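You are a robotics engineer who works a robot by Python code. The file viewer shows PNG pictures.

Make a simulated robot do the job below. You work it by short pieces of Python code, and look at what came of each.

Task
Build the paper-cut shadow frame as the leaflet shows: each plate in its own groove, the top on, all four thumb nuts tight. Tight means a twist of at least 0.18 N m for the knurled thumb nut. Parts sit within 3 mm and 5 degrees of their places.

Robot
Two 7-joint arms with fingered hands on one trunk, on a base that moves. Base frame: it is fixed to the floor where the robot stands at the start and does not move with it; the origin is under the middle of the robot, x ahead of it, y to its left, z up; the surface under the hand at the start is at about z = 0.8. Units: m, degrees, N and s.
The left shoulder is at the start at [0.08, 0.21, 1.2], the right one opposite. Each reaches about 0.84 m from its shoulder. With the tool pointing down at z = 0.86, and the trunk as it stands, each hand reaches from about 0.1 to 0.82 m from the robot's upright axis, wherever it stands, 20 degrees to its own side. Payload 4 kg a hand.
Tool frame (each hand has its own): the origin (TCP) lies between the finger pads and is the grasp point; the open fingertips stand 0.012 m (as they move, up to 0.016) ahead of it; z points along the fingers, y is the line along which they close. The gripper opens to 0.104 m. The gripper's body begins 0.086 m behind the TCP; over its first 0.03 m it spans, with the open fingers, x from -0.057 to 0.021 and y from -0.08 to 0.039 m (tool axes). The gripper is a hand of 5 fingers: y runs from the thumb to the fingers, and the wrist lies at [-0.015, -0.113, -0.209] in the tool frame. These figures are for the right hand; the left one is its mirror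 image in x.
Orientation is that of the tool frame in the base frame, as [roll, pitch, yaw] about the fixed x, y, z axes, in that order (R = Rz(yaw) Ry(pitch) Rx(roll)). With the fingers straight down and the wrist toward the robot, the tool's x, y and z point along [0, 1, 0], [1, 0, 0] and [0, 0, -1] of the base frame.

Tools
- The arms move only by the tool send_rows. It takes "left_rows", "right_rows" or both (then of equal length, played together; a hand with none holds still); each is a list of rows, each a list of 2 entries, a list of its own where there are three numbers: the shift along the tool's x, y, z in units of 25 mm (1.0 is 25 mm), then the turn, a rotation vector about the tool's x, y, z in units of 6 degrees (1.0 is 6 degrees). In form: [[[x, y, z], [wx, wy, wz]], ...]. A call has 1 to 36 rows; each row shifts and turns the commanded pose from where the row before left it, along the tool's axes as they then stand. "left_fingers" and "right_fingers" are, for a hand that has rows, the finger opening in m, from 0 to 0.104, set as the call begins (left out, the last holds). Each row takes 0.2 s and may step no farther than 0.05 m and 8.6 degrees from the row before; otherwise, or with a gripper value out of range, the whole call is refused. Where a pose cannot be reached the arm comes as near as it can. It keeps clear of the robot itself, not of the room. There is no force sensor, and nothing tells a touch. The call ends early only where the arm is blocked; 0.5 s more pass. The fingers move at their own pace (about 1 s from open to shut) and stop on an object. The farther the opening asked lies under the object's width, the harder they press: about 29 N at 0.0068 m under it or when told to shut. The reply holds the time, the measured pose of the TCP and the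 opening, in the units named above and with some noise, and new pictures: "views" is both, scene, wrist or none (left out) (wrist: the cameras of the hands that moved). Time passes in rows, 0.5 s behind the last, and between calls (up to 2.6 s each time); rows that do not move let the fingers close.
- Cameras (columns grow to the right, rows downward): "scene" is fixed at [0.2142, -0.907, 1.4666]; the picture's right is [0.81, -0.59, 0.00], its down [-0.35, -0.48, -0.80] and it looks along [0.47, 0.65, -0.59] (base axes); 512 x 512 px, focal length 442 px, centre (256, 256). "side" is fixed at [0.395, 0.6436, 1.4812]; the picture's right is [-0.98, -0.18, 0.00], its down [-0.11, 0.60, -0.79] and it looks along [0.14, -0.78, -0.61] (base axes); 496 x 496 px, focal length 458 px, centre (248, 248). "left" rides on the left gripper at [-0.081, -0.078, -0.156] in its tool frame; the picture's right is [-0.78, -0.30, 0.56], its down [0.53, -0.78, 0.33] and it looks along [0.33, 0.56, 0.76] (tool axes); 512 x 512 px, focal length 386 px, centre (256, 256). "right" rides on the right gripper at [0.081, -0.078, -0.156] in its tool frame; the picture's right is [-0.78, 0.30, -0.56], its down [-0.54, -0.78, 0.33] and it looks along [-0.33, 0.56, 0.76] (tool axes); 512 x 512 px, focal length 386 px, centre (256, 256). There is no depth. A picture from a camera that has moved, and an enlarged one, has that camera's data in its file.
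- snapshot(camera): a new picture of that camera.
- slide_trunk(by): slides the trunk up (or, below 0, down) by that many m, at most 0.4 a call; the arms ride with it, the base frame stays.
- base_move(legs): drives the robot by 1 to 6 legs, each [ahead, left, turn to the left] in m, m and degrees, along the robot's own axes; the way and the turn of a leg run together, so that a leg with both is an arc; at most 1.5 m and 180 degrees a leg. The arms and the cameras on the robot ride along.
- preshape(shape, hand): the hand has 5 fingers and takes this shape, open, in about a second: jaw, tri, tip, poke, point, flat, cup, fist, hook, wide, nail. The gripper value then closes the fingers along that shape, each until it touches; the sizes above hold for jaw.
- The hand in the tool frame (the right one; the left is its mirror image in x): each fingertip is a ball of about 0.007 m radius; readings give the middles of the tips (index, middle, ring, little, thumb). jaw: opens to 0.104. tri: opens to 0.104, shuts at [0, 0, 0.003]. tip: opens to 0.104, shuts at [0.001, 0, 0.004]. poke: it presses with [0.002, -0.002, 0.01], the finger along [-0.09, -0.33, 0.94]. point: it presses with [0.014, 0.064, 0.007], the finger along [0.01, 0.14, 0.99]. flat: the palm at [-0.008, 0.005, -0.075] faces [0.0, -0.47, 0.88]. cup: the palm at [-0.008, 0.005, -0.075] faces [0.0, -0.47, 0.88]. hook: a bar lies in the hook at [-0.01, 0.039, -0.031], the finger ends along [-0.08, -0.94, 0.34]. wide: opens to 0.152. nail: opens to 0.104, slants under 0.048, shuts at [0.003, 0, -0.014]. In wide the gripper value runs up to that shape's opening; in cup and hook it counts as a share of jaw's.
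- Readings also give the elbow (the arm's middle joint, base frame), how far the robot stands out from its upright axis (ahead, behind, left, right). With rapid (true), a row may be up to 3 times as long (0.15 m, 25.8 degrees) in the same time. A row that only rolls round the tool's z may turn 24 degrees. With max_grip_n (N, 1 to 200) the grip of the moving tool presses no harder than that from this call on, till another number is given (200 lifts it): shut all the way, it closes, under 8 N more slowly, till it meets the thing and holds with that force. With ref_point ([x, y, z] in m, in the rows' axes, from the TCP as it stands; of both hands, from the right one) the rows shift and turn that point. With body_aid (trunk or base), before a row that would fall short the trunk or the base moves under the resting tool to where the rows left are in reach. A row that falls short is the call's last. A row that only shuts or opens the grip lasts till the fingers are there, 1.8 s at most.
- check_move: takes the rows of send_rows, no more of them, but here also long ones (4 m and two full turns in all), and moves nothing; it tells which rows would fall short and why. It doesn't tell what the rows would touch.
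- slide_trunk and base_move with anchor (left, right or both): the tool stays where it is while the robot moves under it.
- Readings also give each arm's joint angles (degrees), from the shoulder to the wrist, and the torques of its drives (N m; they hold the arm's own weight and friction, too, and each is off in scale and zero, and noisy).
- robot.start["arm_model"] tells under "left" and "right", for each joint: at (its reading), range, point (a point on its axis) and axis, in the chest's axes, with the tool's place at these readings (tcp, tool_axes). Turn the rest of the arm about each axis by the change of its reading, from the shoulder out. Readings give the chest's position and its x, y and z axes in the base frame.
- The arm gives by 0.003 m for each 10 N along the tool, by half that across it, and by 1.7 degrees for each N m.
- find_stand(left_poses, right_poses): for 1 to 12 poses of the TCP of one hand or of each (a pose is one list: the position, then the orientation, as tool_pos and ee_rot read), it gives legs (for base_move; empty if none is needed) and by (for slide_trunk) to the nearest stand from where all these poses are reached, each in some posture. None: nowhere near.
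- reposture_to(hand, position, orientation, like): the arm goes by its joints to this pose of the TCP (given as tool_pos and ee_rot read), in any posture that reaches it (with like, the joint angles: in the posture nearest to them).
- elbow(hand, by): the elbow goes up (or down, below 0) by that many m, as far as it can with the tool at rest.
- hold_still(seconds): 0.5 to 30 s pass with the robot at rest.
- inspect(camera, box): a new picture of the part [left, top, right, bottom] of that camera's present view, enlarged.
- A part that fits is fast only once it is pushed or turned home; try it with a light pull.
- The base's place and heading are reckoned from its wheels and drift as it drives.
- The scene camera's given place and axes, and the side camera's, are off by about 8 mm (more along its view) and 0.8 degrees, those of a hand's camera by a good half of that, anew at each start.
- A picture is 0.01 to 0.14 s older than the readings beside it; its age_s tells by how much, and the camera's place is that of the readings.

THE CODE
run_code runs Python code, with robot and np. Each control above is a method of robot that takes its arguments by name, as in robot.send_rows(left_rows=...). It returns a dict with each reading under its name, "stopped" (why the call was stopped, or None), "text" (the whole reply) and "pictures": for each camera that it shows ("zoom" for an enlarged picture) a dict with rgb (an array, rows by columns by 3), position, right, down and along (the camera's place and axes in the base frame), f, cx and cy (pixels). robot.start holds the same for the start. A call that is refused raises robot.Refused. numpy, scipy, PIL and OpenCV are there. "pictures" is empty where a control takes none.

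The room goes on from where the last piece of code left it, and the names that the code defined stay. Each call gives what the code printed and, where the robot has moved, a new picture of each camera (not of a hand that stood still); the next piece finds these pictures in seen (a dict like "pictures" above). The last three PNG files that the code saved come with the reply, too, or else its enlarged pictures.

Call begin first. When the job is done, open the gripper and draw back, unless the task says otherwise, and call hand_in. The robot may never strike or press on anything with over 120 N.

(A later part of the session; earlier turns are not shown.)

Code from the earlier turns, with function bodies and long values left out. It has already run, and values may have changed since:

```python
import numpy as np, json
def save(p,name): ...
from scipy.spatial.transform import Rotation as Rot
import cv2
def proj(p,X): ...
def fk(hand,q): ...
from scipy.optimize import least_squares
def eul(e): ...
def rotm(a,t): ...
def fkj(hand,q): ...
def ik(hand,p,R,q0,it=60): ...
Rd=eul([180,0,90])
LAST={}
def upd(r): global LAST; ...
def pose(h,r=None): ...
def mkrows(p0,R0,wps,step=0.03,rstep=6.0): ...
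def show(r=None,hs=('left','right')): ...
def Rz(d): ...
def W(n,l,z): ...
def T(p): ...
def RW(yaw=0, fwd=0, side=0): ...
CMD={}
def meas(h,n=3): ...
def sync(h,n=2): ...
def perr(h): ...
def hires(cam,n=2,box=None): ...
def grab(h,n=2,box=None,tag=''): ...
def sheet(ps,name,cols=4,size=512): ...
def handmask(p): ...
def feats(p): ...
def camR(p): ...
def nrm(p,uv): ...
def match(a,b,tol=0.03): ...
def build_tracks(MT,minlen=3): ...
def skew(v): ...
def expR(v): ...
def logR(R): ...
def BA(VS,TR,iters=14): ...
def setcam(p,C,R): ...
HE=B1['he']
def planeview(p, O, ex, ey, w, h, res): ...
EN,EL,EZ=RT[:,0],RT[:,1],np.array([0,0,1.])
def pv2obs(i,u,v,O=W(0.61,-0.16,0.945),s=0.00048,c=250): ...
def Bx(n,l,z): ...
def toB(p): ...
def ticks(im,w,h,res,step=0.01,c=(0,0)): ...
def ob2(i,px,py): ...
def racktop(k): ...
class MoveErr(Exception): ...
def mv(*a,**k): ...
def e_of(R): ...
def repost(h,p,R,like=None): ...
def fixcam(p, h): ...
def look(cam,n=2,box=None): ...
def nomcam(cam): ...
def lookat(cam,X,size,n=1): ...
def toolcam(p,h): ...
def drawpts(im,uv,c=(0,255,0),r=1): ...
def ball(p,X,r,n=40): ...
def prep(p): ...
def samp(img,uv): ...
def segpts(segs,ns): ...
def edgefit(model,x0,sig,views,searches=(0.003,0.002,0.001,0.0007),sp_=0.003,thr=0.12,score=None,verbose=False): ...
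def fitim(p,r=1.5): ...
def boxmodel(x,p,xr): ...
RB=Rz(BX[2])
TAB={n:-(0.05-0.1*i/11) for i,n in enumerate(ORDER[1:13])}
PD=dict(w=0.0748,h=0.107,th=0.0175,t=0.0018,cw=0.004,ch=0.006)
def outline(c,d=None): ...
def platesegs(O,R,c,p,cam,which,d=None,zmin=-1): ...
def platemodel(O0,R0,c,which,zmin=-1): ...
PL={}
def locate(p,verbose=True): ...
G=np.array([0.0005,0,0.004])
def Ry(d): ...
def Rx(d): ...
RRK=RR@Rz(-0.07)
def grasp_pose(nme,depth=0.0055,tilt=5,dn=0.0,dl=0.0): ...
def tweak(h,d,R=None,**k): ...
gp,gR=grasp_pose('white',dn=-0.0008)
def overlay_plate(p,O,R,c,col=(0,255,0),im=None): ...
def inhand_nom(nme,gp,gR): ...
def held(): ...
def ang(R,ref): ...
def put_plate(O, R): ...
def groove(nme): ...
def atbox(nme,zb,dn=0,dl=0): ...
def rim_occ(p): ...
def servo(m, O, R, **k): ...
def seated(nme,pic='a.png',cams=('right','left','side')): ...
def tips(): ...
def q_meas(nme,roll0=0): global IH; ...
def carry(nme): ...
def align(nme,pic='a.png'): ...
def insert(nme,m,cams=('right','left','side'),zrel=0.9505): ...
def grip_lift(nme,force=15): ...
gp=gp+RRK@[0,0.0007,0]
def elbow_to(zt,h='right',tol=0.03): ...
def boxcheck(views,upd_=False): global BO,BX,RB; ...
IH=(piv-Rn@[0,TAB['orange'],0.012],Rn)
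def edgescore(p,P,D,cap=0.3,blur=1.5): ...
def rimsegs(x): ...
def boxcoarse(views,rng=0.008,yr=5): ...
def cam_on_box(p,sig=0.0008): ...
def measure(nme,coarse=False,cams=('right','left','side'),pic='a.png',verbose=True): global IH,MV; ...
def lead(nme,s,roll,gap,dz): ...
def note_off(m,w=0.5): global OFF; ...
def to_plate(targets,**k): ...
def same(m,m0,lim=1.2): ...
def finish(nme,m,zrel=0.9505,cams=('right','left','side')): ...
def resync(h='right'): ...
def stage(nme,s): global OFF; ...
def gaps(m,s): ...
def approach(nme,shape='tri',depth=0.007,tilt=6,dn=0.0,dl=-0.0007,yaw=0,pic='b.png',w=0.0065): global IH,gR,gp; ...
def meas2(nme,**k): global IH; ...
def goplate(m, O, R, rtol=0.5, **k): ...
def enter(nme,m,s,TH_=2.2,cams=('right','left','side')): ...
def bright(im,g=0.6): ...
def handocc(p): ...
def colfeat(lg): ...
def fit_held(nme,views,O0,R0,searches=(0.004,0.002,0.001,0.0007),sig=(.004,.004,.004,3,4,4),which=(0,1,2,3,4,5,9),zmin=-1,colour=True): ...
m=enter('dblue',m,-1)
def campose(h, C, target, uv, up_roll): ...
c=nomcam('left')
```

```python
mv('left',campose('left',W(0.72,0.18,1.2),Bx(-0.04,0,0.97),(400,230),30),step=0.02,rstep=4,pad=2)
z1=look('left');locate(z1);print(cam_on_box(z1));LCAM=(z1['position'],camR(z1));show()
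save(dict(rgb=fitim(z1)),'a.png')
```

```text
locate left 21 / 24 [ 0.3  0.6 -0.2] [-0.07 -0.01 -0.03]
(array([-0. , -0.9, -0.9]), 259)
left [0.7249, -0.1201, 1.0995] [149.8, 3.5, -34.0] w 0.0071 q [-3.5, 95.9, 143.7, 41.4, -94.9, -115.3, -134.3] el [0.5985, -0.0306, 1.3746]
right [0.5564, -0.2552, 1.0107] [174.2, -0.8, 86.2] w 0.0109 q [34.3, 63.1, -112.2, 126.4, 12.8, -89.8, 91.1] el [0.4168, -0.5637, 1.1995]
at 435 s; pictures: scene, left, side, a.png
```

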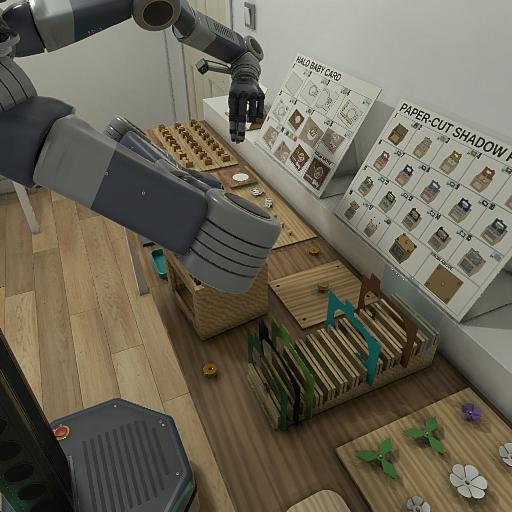

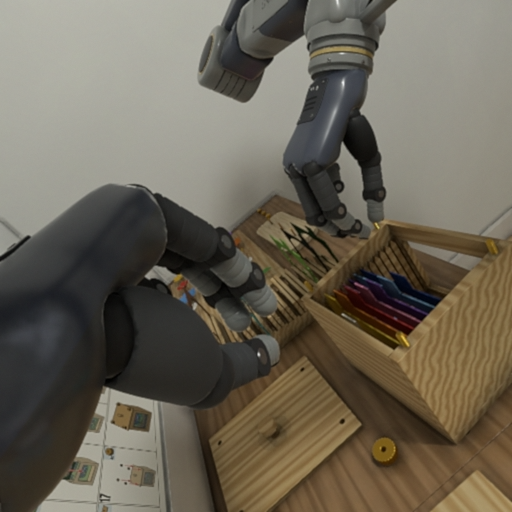

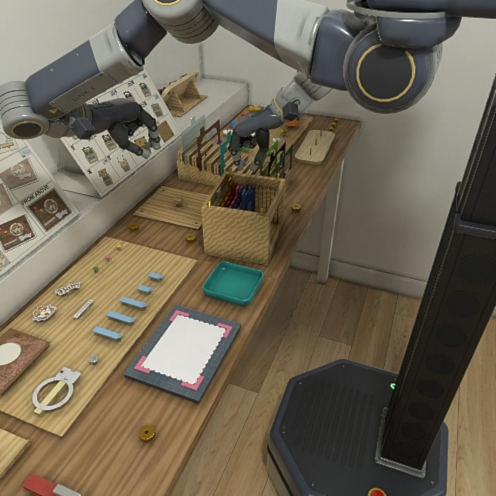

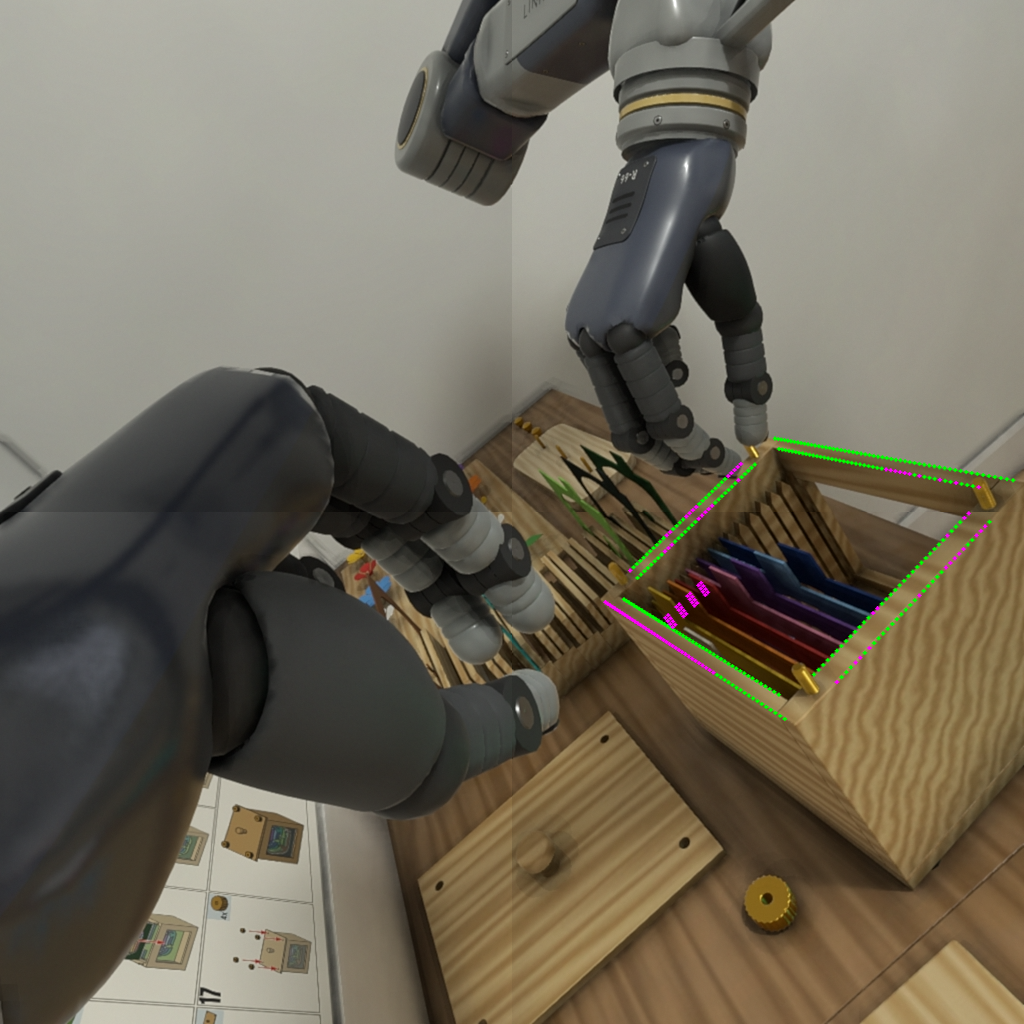

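```python
resync()
approach('teal');grip_lift('teal');carry('teal');m=stage('teal',1)
```

```text
teal hand err [ 0.4 -0.9  1.1] plate shift [-0.1 -0.1 -0. ] [(48, 98)] w 0.0051
w 0.0051 tips [0.0085, 0.0097, 0.0039] [-0.0092, 0.0097, 0.0043] [0.0001, -0.0109, 0.0027] (array([-0.3,  0.2,  0.9]), array([-0.2 ,  0.  , -0.26]))
w 0.0002 tips [0.0078, 0.0052, 0.0042] [-0.0076, 0.0053, 0.0023] [0.0003, -0.0053, 0.0023] (array([-0.3,  0.2,  1. ]), array([-0.2 ,  0.  , -0.26]))
w 0.0002 tips [0.0078, 0.0052, 0.0042] [-0.0076, 0.0053, 0.0023] [-0.0013, -0.006, 0.0022] (array([0.5, 1. , 2.6]), array([-0.3 , -0.09, -0.26]))
lifted [ 0.18 -0.06  0.56] [-0.4  0.4 41.3] [(18, 56)]
right [0.5479, -0.249, 1.0961] [174.0, -0.1, 84.7] w 0.0002 q [23.4, 85.3, -99.1, 132.5, 38.5, -97.2, 103.0] el [0.4786, -0.5441, 1.307]
elbow [0.4619, -0.5401, 1.2437] [24.9, 72.9, -94.3, 132.4, 30.7, -104.0, 92.8]
teal: dn -5.1 1.8 gap -3.2 5.5 z-rim 42.3 34.8 top dn 0.9 ang [2.86 1.31 2.65] ih [-12.9  -0.7  15.8] [2.94 7.32 2.6 ] [107, 103, 85] cam [ 0.3 -0.3 -0.4] [0.8 0.4 0.2] [ 0.  -0.  -0.1]
teal: dn 1.0 -2.1 gap 4.3 -2.0 z-rim 5.5 14.7 top dn -0.4 ang [-3.51 -0.   -1.19] ih [-12.5  -1.1  15.1] [2.11 7.46 1.58] [113, 65, 108] cam [ 0.2 -0.1  0. ] [0.7 0.2 0.4] [-0. -0.  0.]
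teal: dn -0.4 0.2 gap 3.3 -1.2 z-rim 4.5 11.2 top dn 0.0 ang [-2.54  0.06  0.24] ih [-12.6  -1.   15.4] [2.18 7.51 1.51] [110, 84, 105] cam [ 0.2 -0.1 -0.1] [0.7 0.3 0.3] [-0. -0.  0.]
at 454 s; pictures: scene, right, side, b.png, a.png
```

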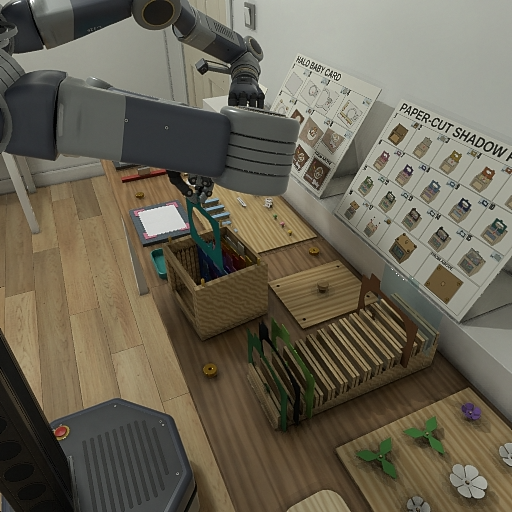

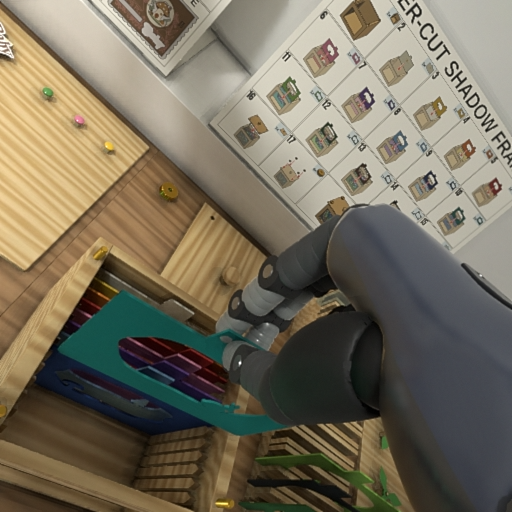

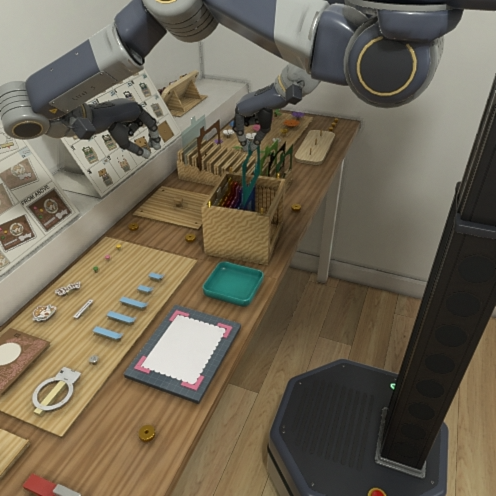

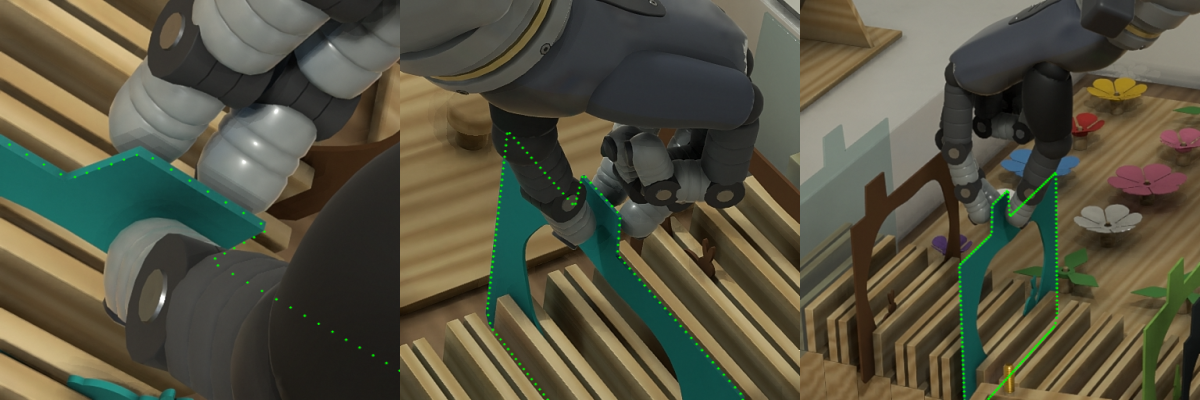

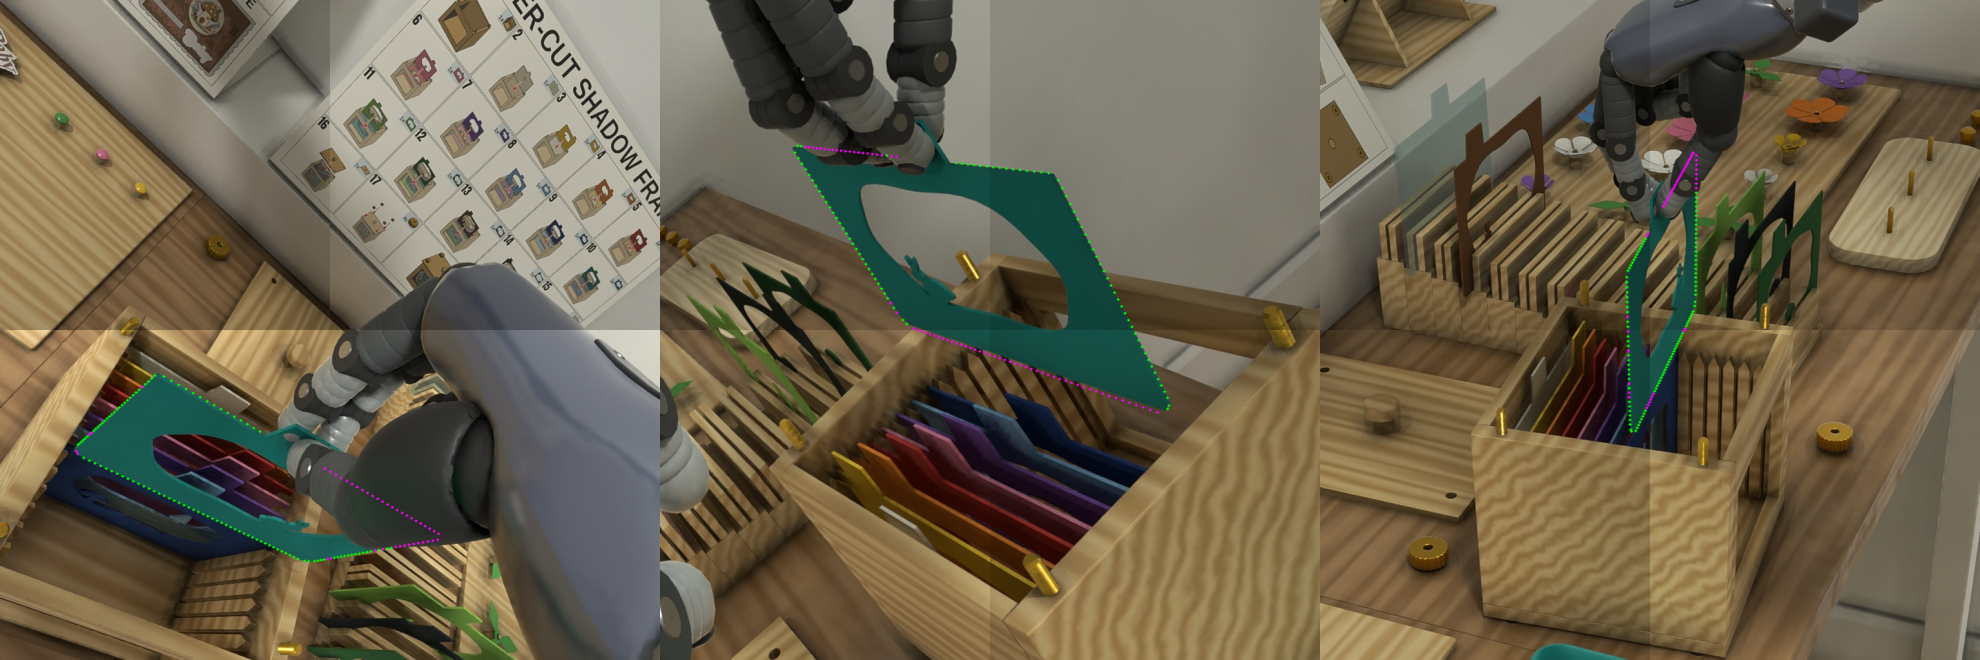

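```python
for hh in (0.1045,0.105,0.1055,0.106,0.1065):
    PD['h']=hh
    O,R,_,info=fit_held('teal',MV,m['O'],m['R'],searches=(0.0015,0.001,0.0007));print(hh,info,sum(i[0] for i in info),ang(R,RB),toB(O))
PD['h']=0.105
x,sd,info=edgefit(platemodel(m['O'],m['R'],TAB['teal'],[0,2,4,5,9]),[0]*6+[0.075,0.105,0.018,0.0015],[.002,.002,.002,1,1,1,.001,.002,1e-5,1e-5],MV,searches=(0.0015,0.001,0.0007));print(x,info)
```

```text
0.1045 [(112, 153), (109, 153), (99, 153)] 320 [-2.33  0.36  0.27] [-0.015   0.0023  1.0492]
0.105 [(111, 153), (116, 153), (99, 153)] 326 [-2.43  0.33  0.27] [-0.015   0.0024  1.0494]
0.1055 [(110, 153), (92, 153), (104, 153)] 306 [-2.51  0.23  0.24] [-0.015   0.0024  1.0495]
0.106 [(110, 153), (85, 153), (102, 153)] 297 [-2.51  0.14  0.24] [-0.015   0.0024  1.0495]
0.1065 [(110, 153), (84, 153), (104, 153)] 298 [-2.54  0.06  0.24] [-0.0151  0.0025  1.0496]
[ 0.0001  0.0001 -0.0002  0.1179  0.3057  0.066   0.0748  0.1048  0.018   0.0015] [(106, 149), (120, 149), (99, 149)]
at 454 s; pictures: none, as the robot has not moved
```

```python
m=measure('teal',pic=None);m=enter('teal',m,1);finish('teal',m)
```

```text
teal: dn -0.9 -0.1 gap 3.1 -1.0 z-rim 6.0 12.3 top dn 0.1 ang [-2.43  0.33  0.28] ih [-12.6  -1.   15.6] [2.28 7.78 1.56] [110, 102, 102] cam [ 0.2 -0.1 -0.1] [0.7 0.4 0.3] [-0. -0.  0.]
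teal: dn -0.5 0.4 gap 1.4 0.7 z-rim -3.1 3.2 top dn 0.4 ang [-2.4   0.28  0.32] ih [-12.6  -1.   15.6] [2.32 7.83 1.57] [116, 93, 103] cam [ 0.3 -0.1 -0.3] [0.6 0.2 0.4] [-0.  -0.1 -0. ]
teal: dn 0.3 -0.4 gap 0.1 2.1 z-rim -3.1 3.2 top dn 0.1 ang [-2.42  0.07 -0.27] ih [-12.5  -1.2  15.8] [2.25 7.62 0.99] [118, 102, 108] cam [ 0.2  0.  -0.1] [0.7 0.2 0.4] [-0.  -0.1 -0. ]
teal: dn 0.6 -0.2 gap 0.5 1.7 z-rim -10.7 -3.9 top dn 0.5 ang [-2.59  0.15 -0.34] ih [-12.5  -1.1  15.6] [2.07 7.71 0.94] [118, 118, 98] cam [ 0.2  0.  -0.2] [0.7 0.3 0.4] [-0.1 -0.   0. ]
teal: dn -0.2 -1.1 gap 1.8 0.2 z-rim -12.5 -12.7 top dn -0.0 ang [ 0.07  0.34 -0.36] ih [-12.5  -1.   15.6] [2.16 7.7  0.93] [119, 103, 102] cam [ 0.3 -0.1 -0.3] [0.7 0.3 0.4] [-0. -0. -0.]
teal: dn 0.8 -0.3 gap 0.9 1.1 z-rim -28.1 -28.4 top dn 1.1 ang [ 0.13  0.48 -0.42] ih [-12.5  -1.   15.7] [2.2  7.79 0.89] [110, 103, 86] cam [ 0.3 -0.1 -0.2] [0.7 0.3 0.4] [-0. -0.  0.]
teal: dn 0.8 -0.6 gap 1.2 0.8 z-rim -41.7 -41.9 top dn 0.4 ang [ 0.08  0.15 -0.51] ih [-12.6  -1.   15.9] [2.21 7.47 0.79] [99, 63, 72] cam [ 0.3 -0.1 -0.2] [0.7 0.3 0.3] [-0.  0.  0.]
teal: dn 0.7 -0.6 gap 1.2 0.8 z-rim -41.7 -41.8 top dn 0.4 ang [ 0.05  0.17 -0.5 ] ih [-12.6  -1.   15.8] [2.18 7.49 0.8 ] [99, 64, 72] cam [ 0.3 -0.  -0.1] [0.7 0.3 0.3] [-0.1  0.   0. ]
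teal seated: d [0.3 0.3 0.8] ang [0.03 0.01 0.14] [(79, 84), (67, 84), (46, 84)]
box shift [-0.  0.  0.] yaw 0.03 [(272, 346)]
at 470 s; pictures: scene, right, side, a.png
```

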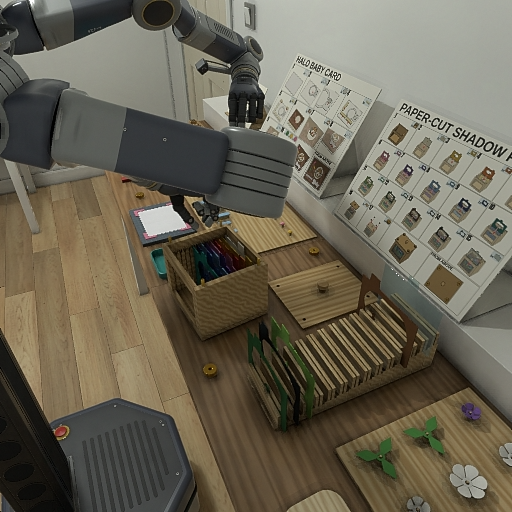

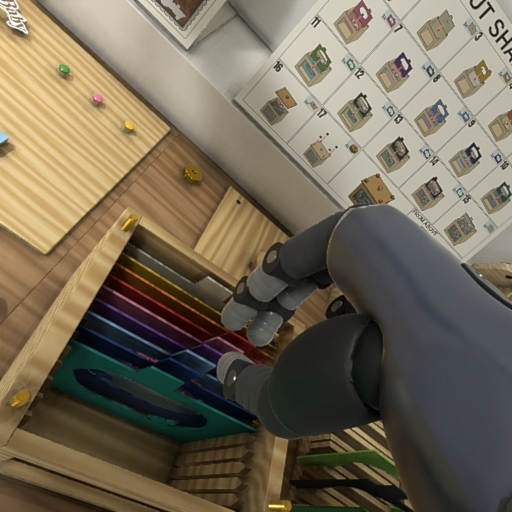

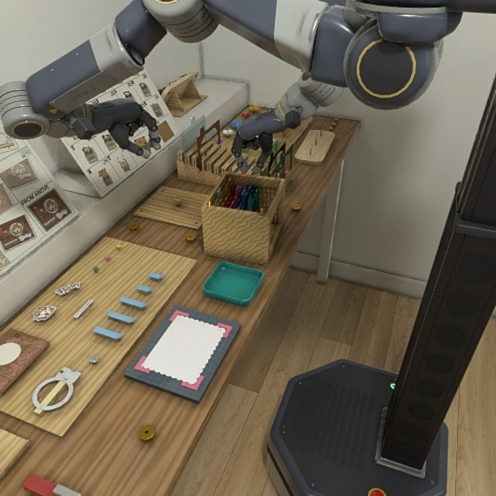

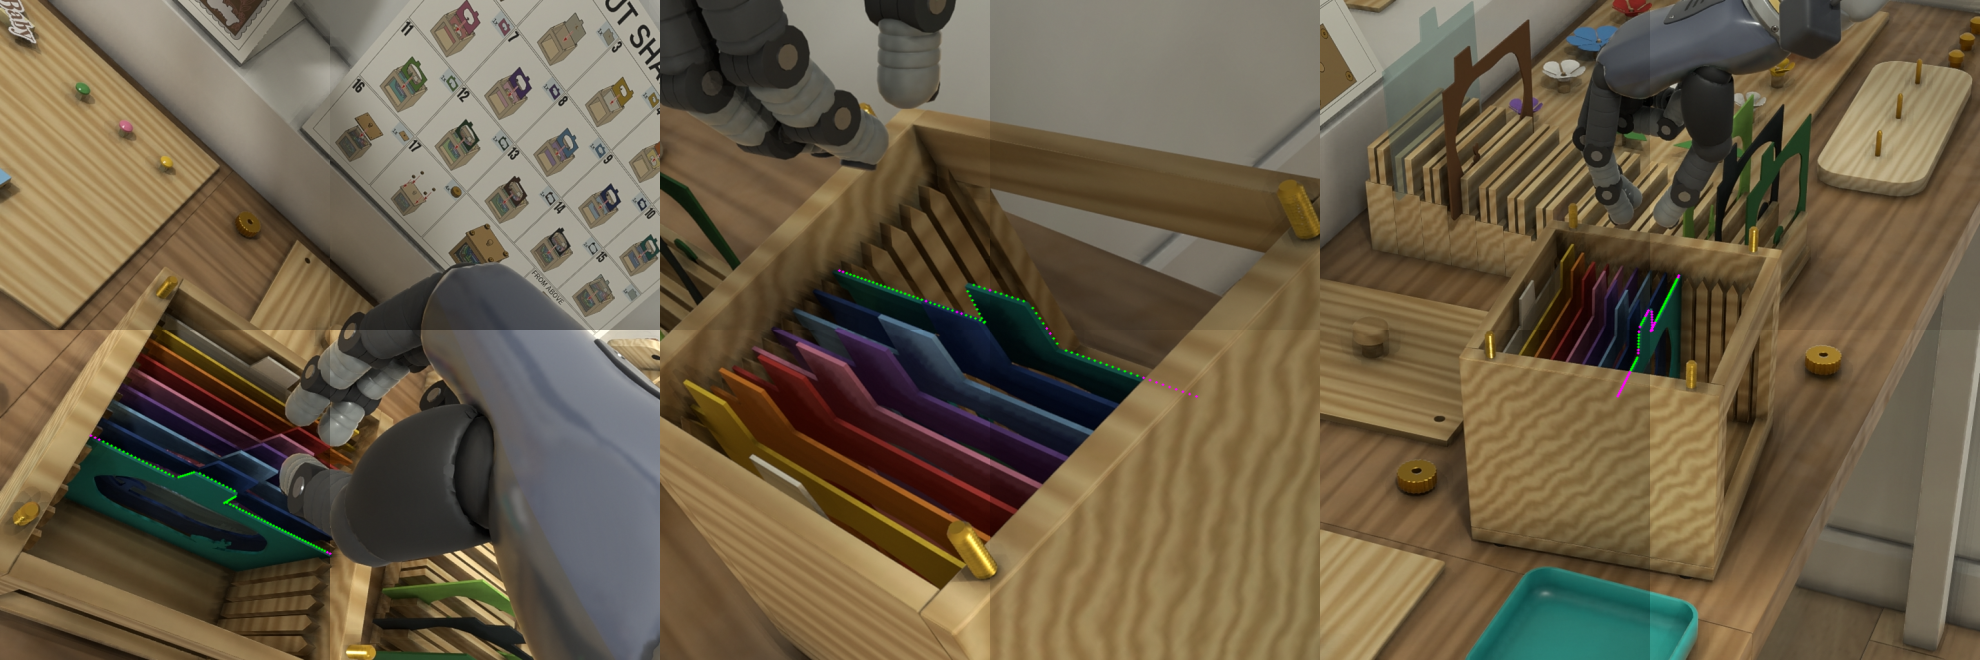

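```python
resync()
approach('lgreen');show(hs=['right']);grip_lift('lgreen');carry('lgreen');m=stage('lgreen',1);show(hs=['right'])
```

```text
lgreen hand err [ 0.4 -0.1  0.3] plate shift [-1.8  0.1 -0. ] [(37, 98)] w 0.0068
w 0.0068 tips [0.0088, 0.0103, 0.0038] [-0.009, 0.0095, 0.0033] [0.0002, -0.0106, 0.0032] (array([-1.1, -0.7,  0. ]), array([ 0.2 , -0.1 ,  0.14]))
right [0.5437, -0.5175, 0.9347] [173.9, -0.2, 78.5] w 0.0068 q [81.7, 82.0, -135.6, 113.0, 1.1, -35.0, 90.2] el [0.2119, -0.6578, 1.3012]
w 0.0002 tips [0.0071, 0.0043, 0.0047] [-0.0088, 0.0048, 0.0041] [0.0001, -0.0061, 0.0018] (array([-1. , -0.7,  0. ]), array([ 0.2 , -0.1 ,  0.24]))
w 0.0002 tips [0.0071, 0.0043, 0.0047] [-0.0082, 0.0051, 0.0037] [0.0001, -0.0061, 0.0018] (array([-0.4, -0.5,  0.8]), array([ 0.2 , -0.1 ,  0.14]))
lifted [ 1.06 -0.09 -0.92] [-0.7 -0.1 40.7] [(18, 56)]
right [0.5383, -0.2357, 1.0972] [174.2, 0.0, 84.7] w 0.0002 q [19.7, 81.1, -97.1, 132.6, 37.0, -103.0, 102.8] el [0.4858, -0.5269, 1.2851]
elbow [0.4728, -0.5268, 1.243] [20.9, 72.0, -94.5, 132.5, 30.3, -107.2, 95.4]
lgreen: dn 2.3 -3.9 gap 0.1 2.1 z-rim 41.1 40.9 top dn -0.5 ang [ 0.07  0.17 -2.39] ih [-21.4  -1.2  14.9] [ 0.03  5.99 -2.26] [119, 122, 106] cam [ 0.3 -0.1 -0.3] [0.8 0.4 0.3] [ 0.  -0.  -0.1]
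lgreen: dn 0.7 2.4 gap 2.6 -0.5 z-rim 6.6 12.5 top dn 1.4 ang [-2.25 -0.06  0.66] ih [-21.3  -0.9  14.9] [ 0.28  6.08 -1.71] [124, 123, 95] cam [ 0.3 -0.  -0.3] [0.7 0.3 0.3] [-0. -0. -0.]
lgreen: dn -0.3 0.4 gap 2.2 -0.1 z-rim 5.2 10.9 top dn 0.2 ang [-2.18  0.08  0.25] ih [-21.3  -0.8  15. ] [ 0.33  6.09 -1.63] [125, 119, 97] cam [ 0.2 -0.   0. ] [0.7 0.2 0.4] [-0. -0.  0.]
right [0.538, -0.2341, 1.0637] [174.1, 2.5, 86.7] w 0.0002 q [20.9, 69.6, -102.8, 130.0, 23.8, -103.7, 95.6] el [0.4697, -0.5236, 1.2306]
at 489 s; pictures: scene, right, side, b.png, a.png
```

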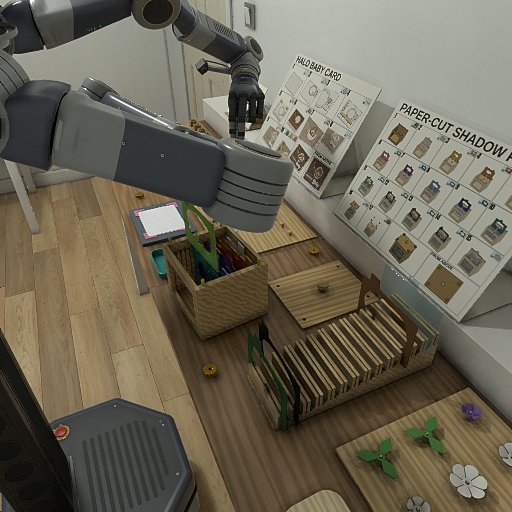

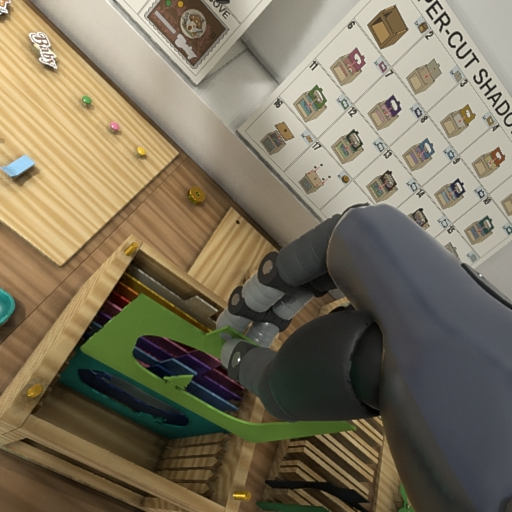

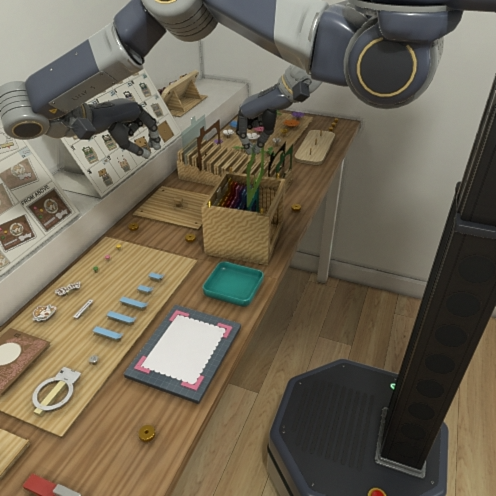

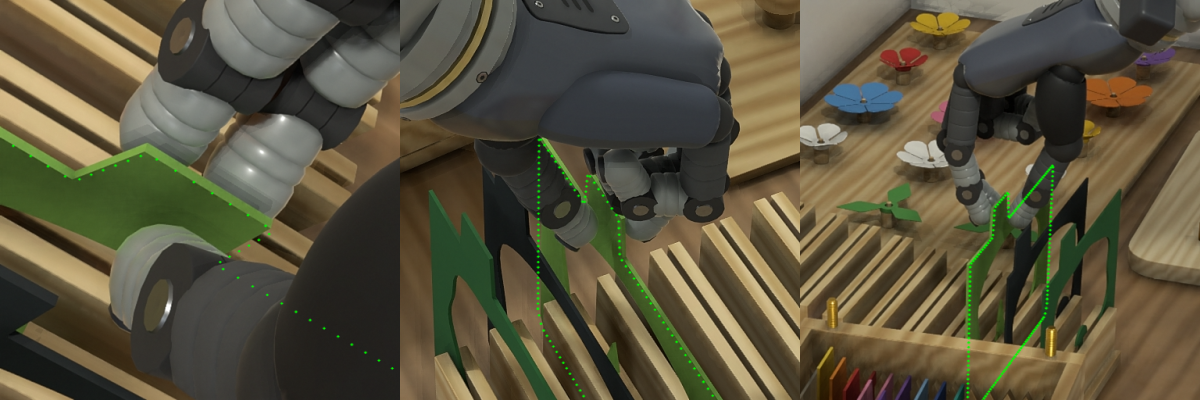

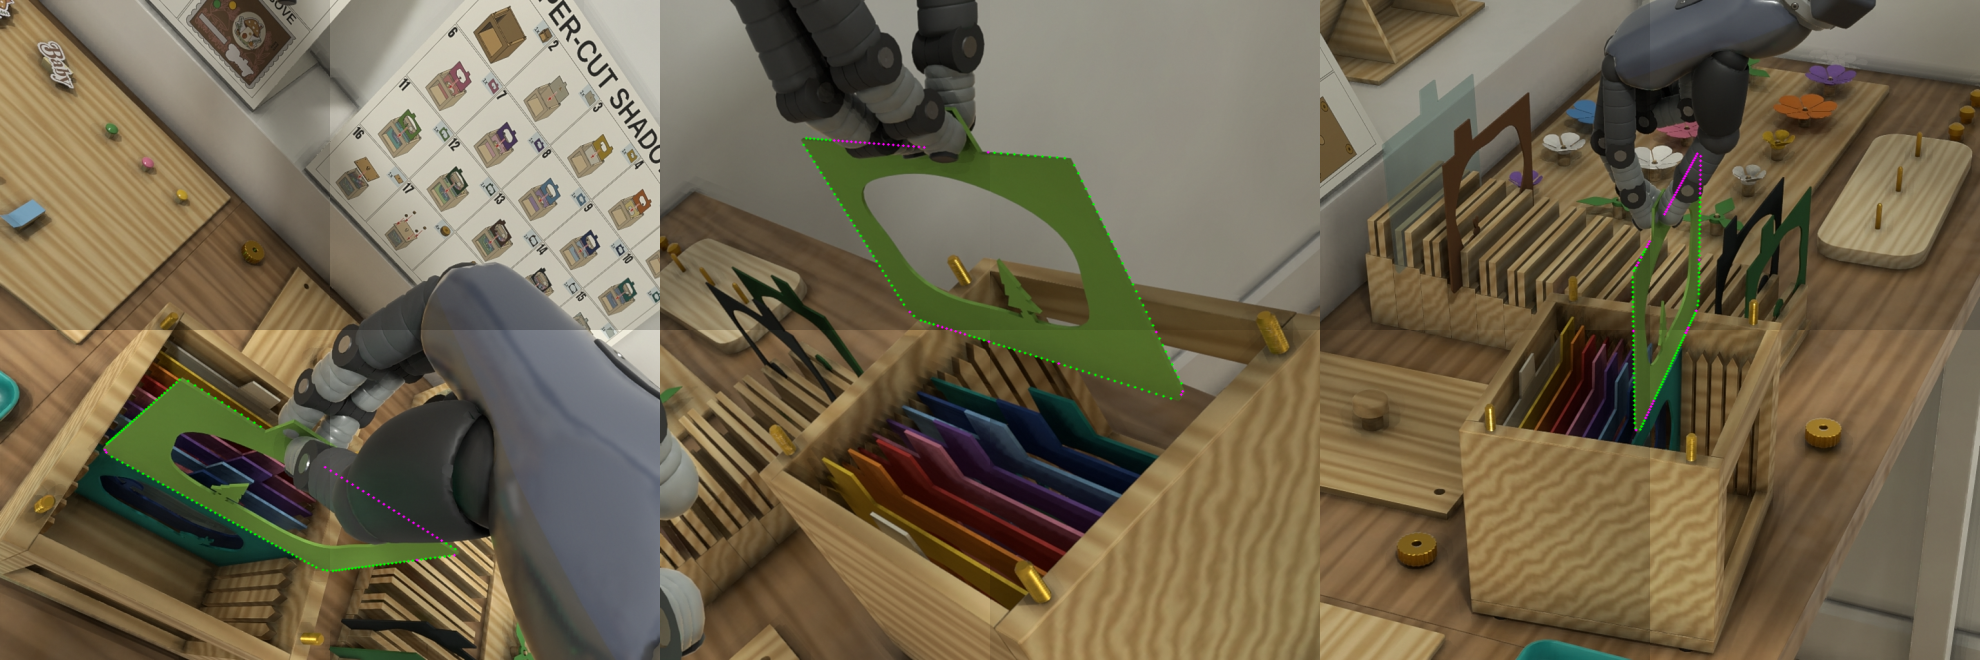

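```python
m=enter('lgreen',m,1);finish('lgreen',m)
```

```text
lgreen: dn -0.5 -0.7 gap 2.9 -0.8 z-rim -3.5 2.7 top dn -0.5 ang [-2.38  0.02 -0.08] ih [-21.5  -1.   14.8] [ 0.12  6.09 -1.95] [125, 120, 103] cam [ 0.2  0.  -0.2] [0.7 0.3 0.4] [-0. -0.  0.]
lgreen: dn -0.7 -0.9 gap -0.2 2.3 z-rim -3.4 2.8 top dn -0.7 ang [-2.4   0.03 -0.05] ih [-21.4  -1.   14.9] [ 0.1   6.08 -1.97] [125, 122, 99] cam [ 0.2 -0.2  0. ] [0.7 0.2 0.4] [-0. -0.  0.]
lgreen: dn -0.6 -0.8 gap 0.5 1.7 z-rim -11.4 -4.2 top dn -0.4 ang [-2.75  0.16 -0.11] ih [-21.5  -1.   14.7] [-0.26  6.18 -1.97] [125, 113, 90] cam [ 0.2 -0.  -0.1] [0.8 0.3 0.4] [-0.  0.  0.]
lgreen: dn 0.1 -0.1 gap 0.9 1.1 z-rim -11.9 -12.3 top dn -0.1 ang [ 0.14 -0.04 -0.1 ] ih [-21.5  -1.   14.8] [ 0.07  6.15 -1.98] [122, 116, 91] cam [ 0.3 -0.1 -0.2] [0.8 0.5 0.3] [-0. -0. -0.]
lgreen: dn -0.5 -0.1 gap -0.2 2.2 z-rim -27.2 -29.2 top dn 0.9 ang [0.78 0.64 0.15] ih [-21.6  -1.   15.5] [ 0.81  6.8  -1.73] [113, 99, 88] cam [ 0.3 -0.  -0.1] [0.7 0.3 0.4] [-0.1  0.   0. ]
lgreen: dn -0.5 -0.1 gap -0.2 2.2 z-rim -27.2 -29.2 top dn 0.8 ang [0.78 0.64 0.16] ih [-21.6  -1.   15.5] [ 0.81  6.8  -1.73] [113, 98, 88] cam [ 0.3 -0.  -0.2] [0.7 0.3 0.4] [-0.1  0.   0. ]
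lgreen: dn -0.4 -0.6 gap -0.1 2.1 z-rim -42.1 -43.1 top dn -0.7 ang [ 0.38 -0.1  -0.07] ih [-21.3  -1.1  15.3] [ 0.66  6.45 -1.95] [106, 62, 67] cam [ 0.3  0.  -0.3] [0.7 0.3 0.4] [-0.1  0.   0. ]
lgreen: dn -0.4 -0.6 gap -0.1 2.1 z-rim -42.1 -43.1 top dn -0.7 ang [ 0.37 -0.11 -0.07] ih [-21.3  -1.1  15.3] [ 0.65  6.45 -1.95] [106, 62, 66] cam [ 0.4 -0.  -0.3] [0.7 0.3 0.4] [-0.1  0.   0. ]
lgreen seated: d [ 0.8 -1.  -0.7] ang [ 0.23 -0.04  0.12] [(76, 84), (45, 84), (35, 84)]
box shift [-0.1 -0.   0. ] yaw -0.01 [(258, 346)]
at 504 s; pictures: scene, right, side, a.png
```

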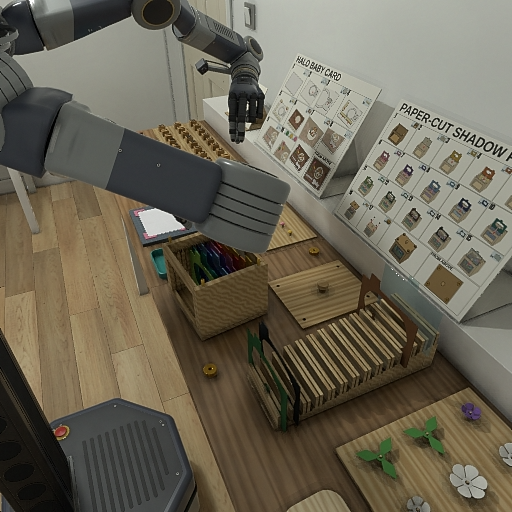

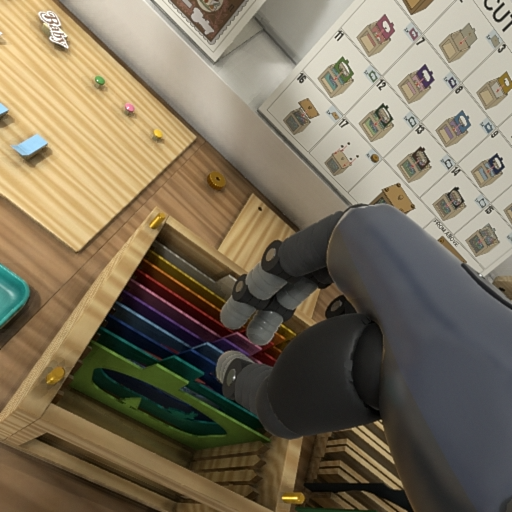

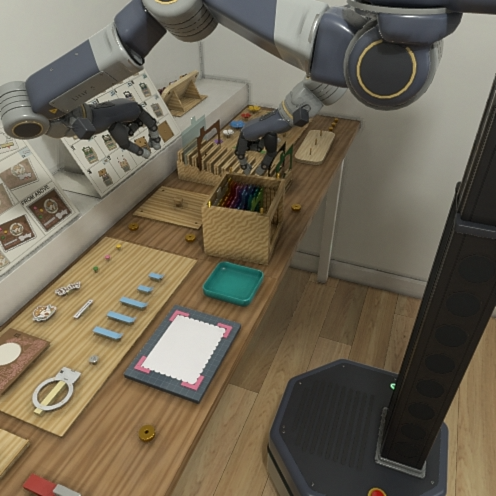

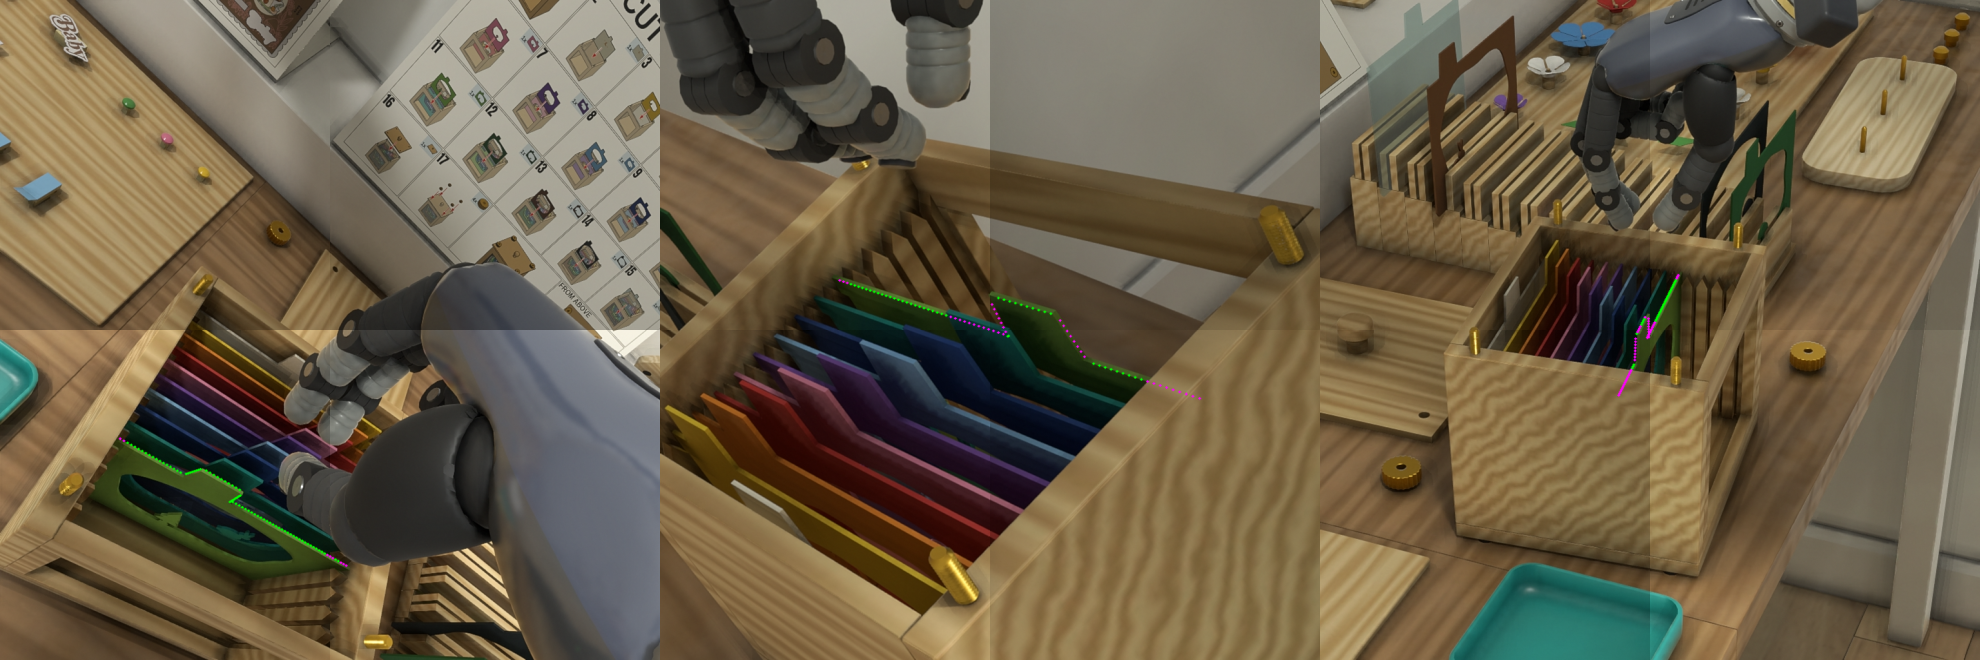

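```python
def approach(nme,shape='tri',depth=0.007,tilt=6,dn=0.0,dl=-0.0007,yaw=0,pic='b.png',w=0.0065):
    global gp,gR,IH
    O,R=PL[nme];P=O+R@[dn,TAB[nme]+dl,PD['th']-depth];gR=RRK@Rz(yaw)@Ry(-tilt)@Rd;gp=P-gR@G
    p0,R0=CMD['right'];zc=max(p0[2],1.04)
    if LAST['right_shape']!=shape: upd(robot.preshape(shape=shape,hand='right'))
    mv('right',[(np.r_[p0[:2],zc],R0),(np.r_[gp[:2],max(gp[2]+0.05,1.02)],gR),(gp+EZ*0.024,gR,0.015)],fingers=w,pad=1)
    z=look('right');locate(z,False);handocc(z);tp=z['tool'][0];err=tp-CMD['right'][0]
    vs=[z,lookat('side',O,0.18),lookat('scene',O,0.18,2)]
    O1,R1,_,info=fit_held(nme,vs,O,R,searches=(0.003,0.0015,0.0008),sig=(.001,.0015,.0003,.1,.5,.2),which=(0,4,5,6,7,8,9),zmin=-0.05)
    d=(O1+R1@[0,TAB[nme],0.011])-(O+R@[0,TAB[nme],0.011]);print(nme,'hand err',np.round(T(err)*1e3,1),'plate shift',np.round(T(d)*1e3,1),info,'w',LAST['right_gripper_width'])
    if np.linalg.norm(err)>0.004 or np.linalg.norm(d)>0.0045: save(z,'a.png');raise MoveErr('large error')
    PL[nme]=(O1,R1);gp=gp+d;tgt=gp-err
    mv('right',[(tgt+EZ*0.02,gR),(tgt,gR,0.004)],pad=1)
    IH=inhand_nom(nme,gp,gR);tips()
    if pic:
        zs=[lookat('right',gp,0.06),lookat('scene',gp,0.1),lookat('side',gp,0.1)]
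        sheet([overlay_plate(q,*PL[nme],TAB[nme]) for q in zs],pic,3,500)
resync()
approach('dgreen',depth=0.006,dn=-0.0007,dl=-0.001);show(hs=['right'])
```

```text
dgreen hand err [-0.6 -0.5  1.7] plate shift [-0.4 -0.3 -0.5] [(50, 88), (68, 88), (64, 88)] w 0.0076
w 0.0076 tips [0.0087, 0.0104, 0.0036] [-0.0092, 0.0091, 0.0039] [0.0002, -0.011, 0.0031] (array([-0.5,  0.6, -0.1]), array([-0.1 , -0.2 , -0.16]))
right [0.5021, -0.4986, 0.9259] [173.8, 0.1, 78.2] w 0.0076 q [90.3, 78.3, -140.9, 118.7, -7.9, -38.2, 89.4] el [0.1691, -0.6475, 1.2837]
at 510 s; pictures: scene, right, side, b.png
```

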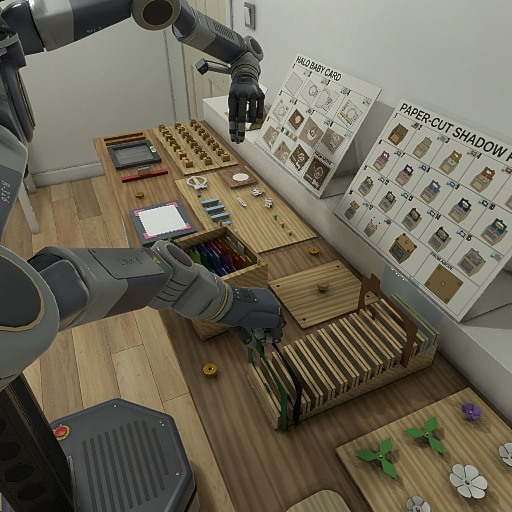

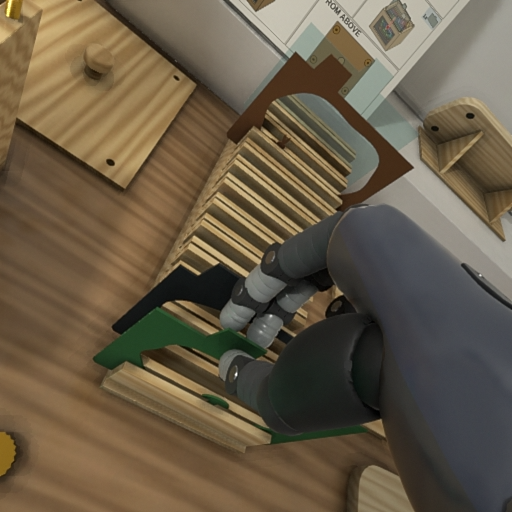

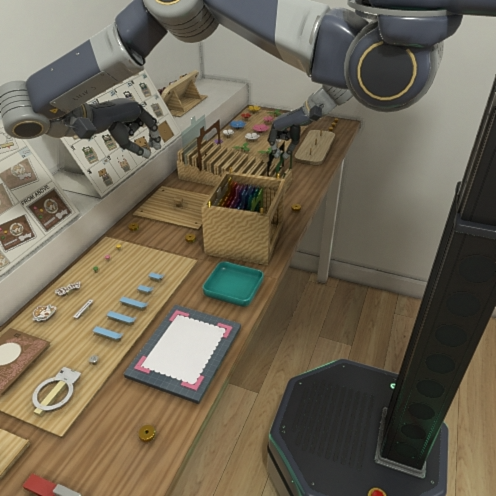

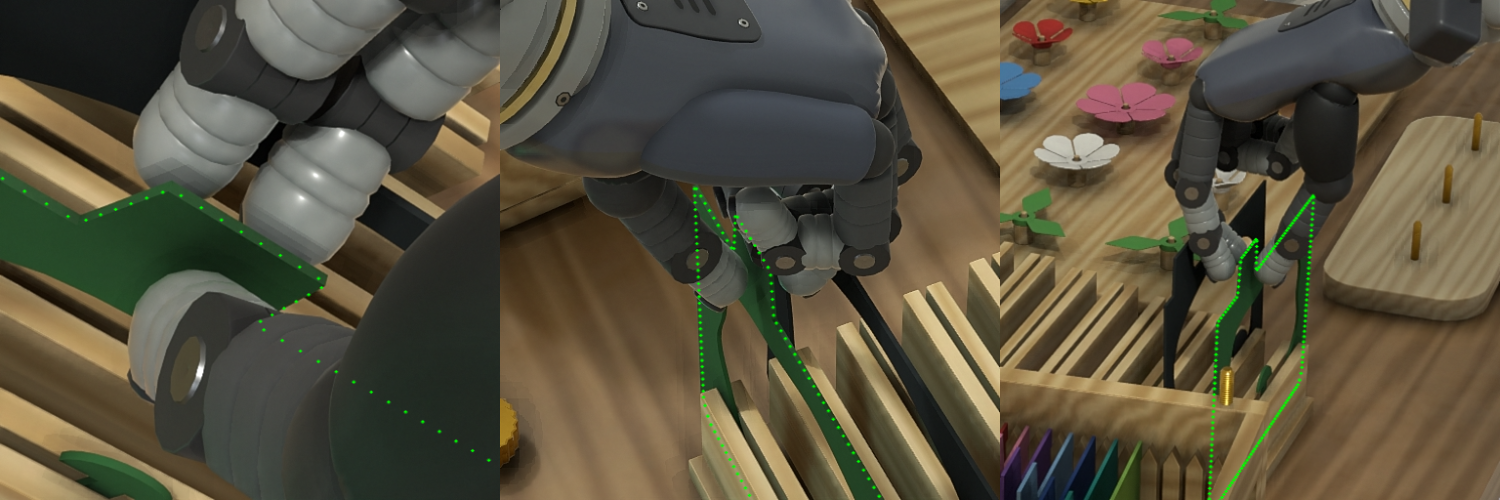

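```python
grip_lift('dgreen');carry('dgreen');m=stage('dgreen',1);show(hs=['right'])
```

```text
w 0.0 tips [0.009, 0.0052, 0.004] [-0.0081, 0.0042, 0.0035] [0.0002, -0.0057, 0.002] (array([-0.3,  0.6, -0. ]), array([-0.11, -0.3 ,  0.04]))
w 0.0 tips [0.008, 0.0062, 0.0038] [-0.0079, 0.0047, 0.003] [0.0002, -0.0057, 0.002] (array([-0.2, -0.6,  1.4]), array([-0.21, -0.3 , -0.16]))
lifted [ 1.02 -0.53 -0.18] [ 0.2 -0.2 40. ] [(16, 56)]
CHECK right hand would fall short: row 5, 6, 7, 8, 9, 10, 11, 12, 13, 14 (row 5: the arm would meet the robot's body; short by 0.006 m and 0.0 degrees; another posture of the arm reaches the last pose; with body_aid the robot looks for a place from which the rows are in reach)
right fingertips at the last pose, as now bent (base frame): [[0.534, -0.22, 1.093], [0.533, -0.237, 1.093], [0.515, -0.252, 1.161], [0.511, -0.264, 1.166], [0.522, -0.228, 1.093]]
Traceback (most recent call last):
  File "code76", line 2, in <module>
    grip_lift('dgreen');carry('dgreen');m=stage('dgreen',1);show(hs=['right'])
                        ~~~~~^^^^^^^^^^
  File "code39", line 7, in carry
    mv('right',[put_plate(atbox(nme,0.975),RB)],step=0.02,pad=1);show(hs=['right'])
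    ~~^^^^^^^^^^^^^^^^^^^^^^^^^^^^^^^^^^^^^^^^^^^^^^^^^^^^^^^^^^
  File "code21", line 6, in mv
    if r is None: raise MoveErr('move failed')
                  ^^^^^^^^^^^^^^^^^^^^^^^^^^^^
MoveErr: move failed
at 518 s; pictures: scene, right, side, 2539_zoom.png, 2540_zoom.png, 2541_zoom.png
```

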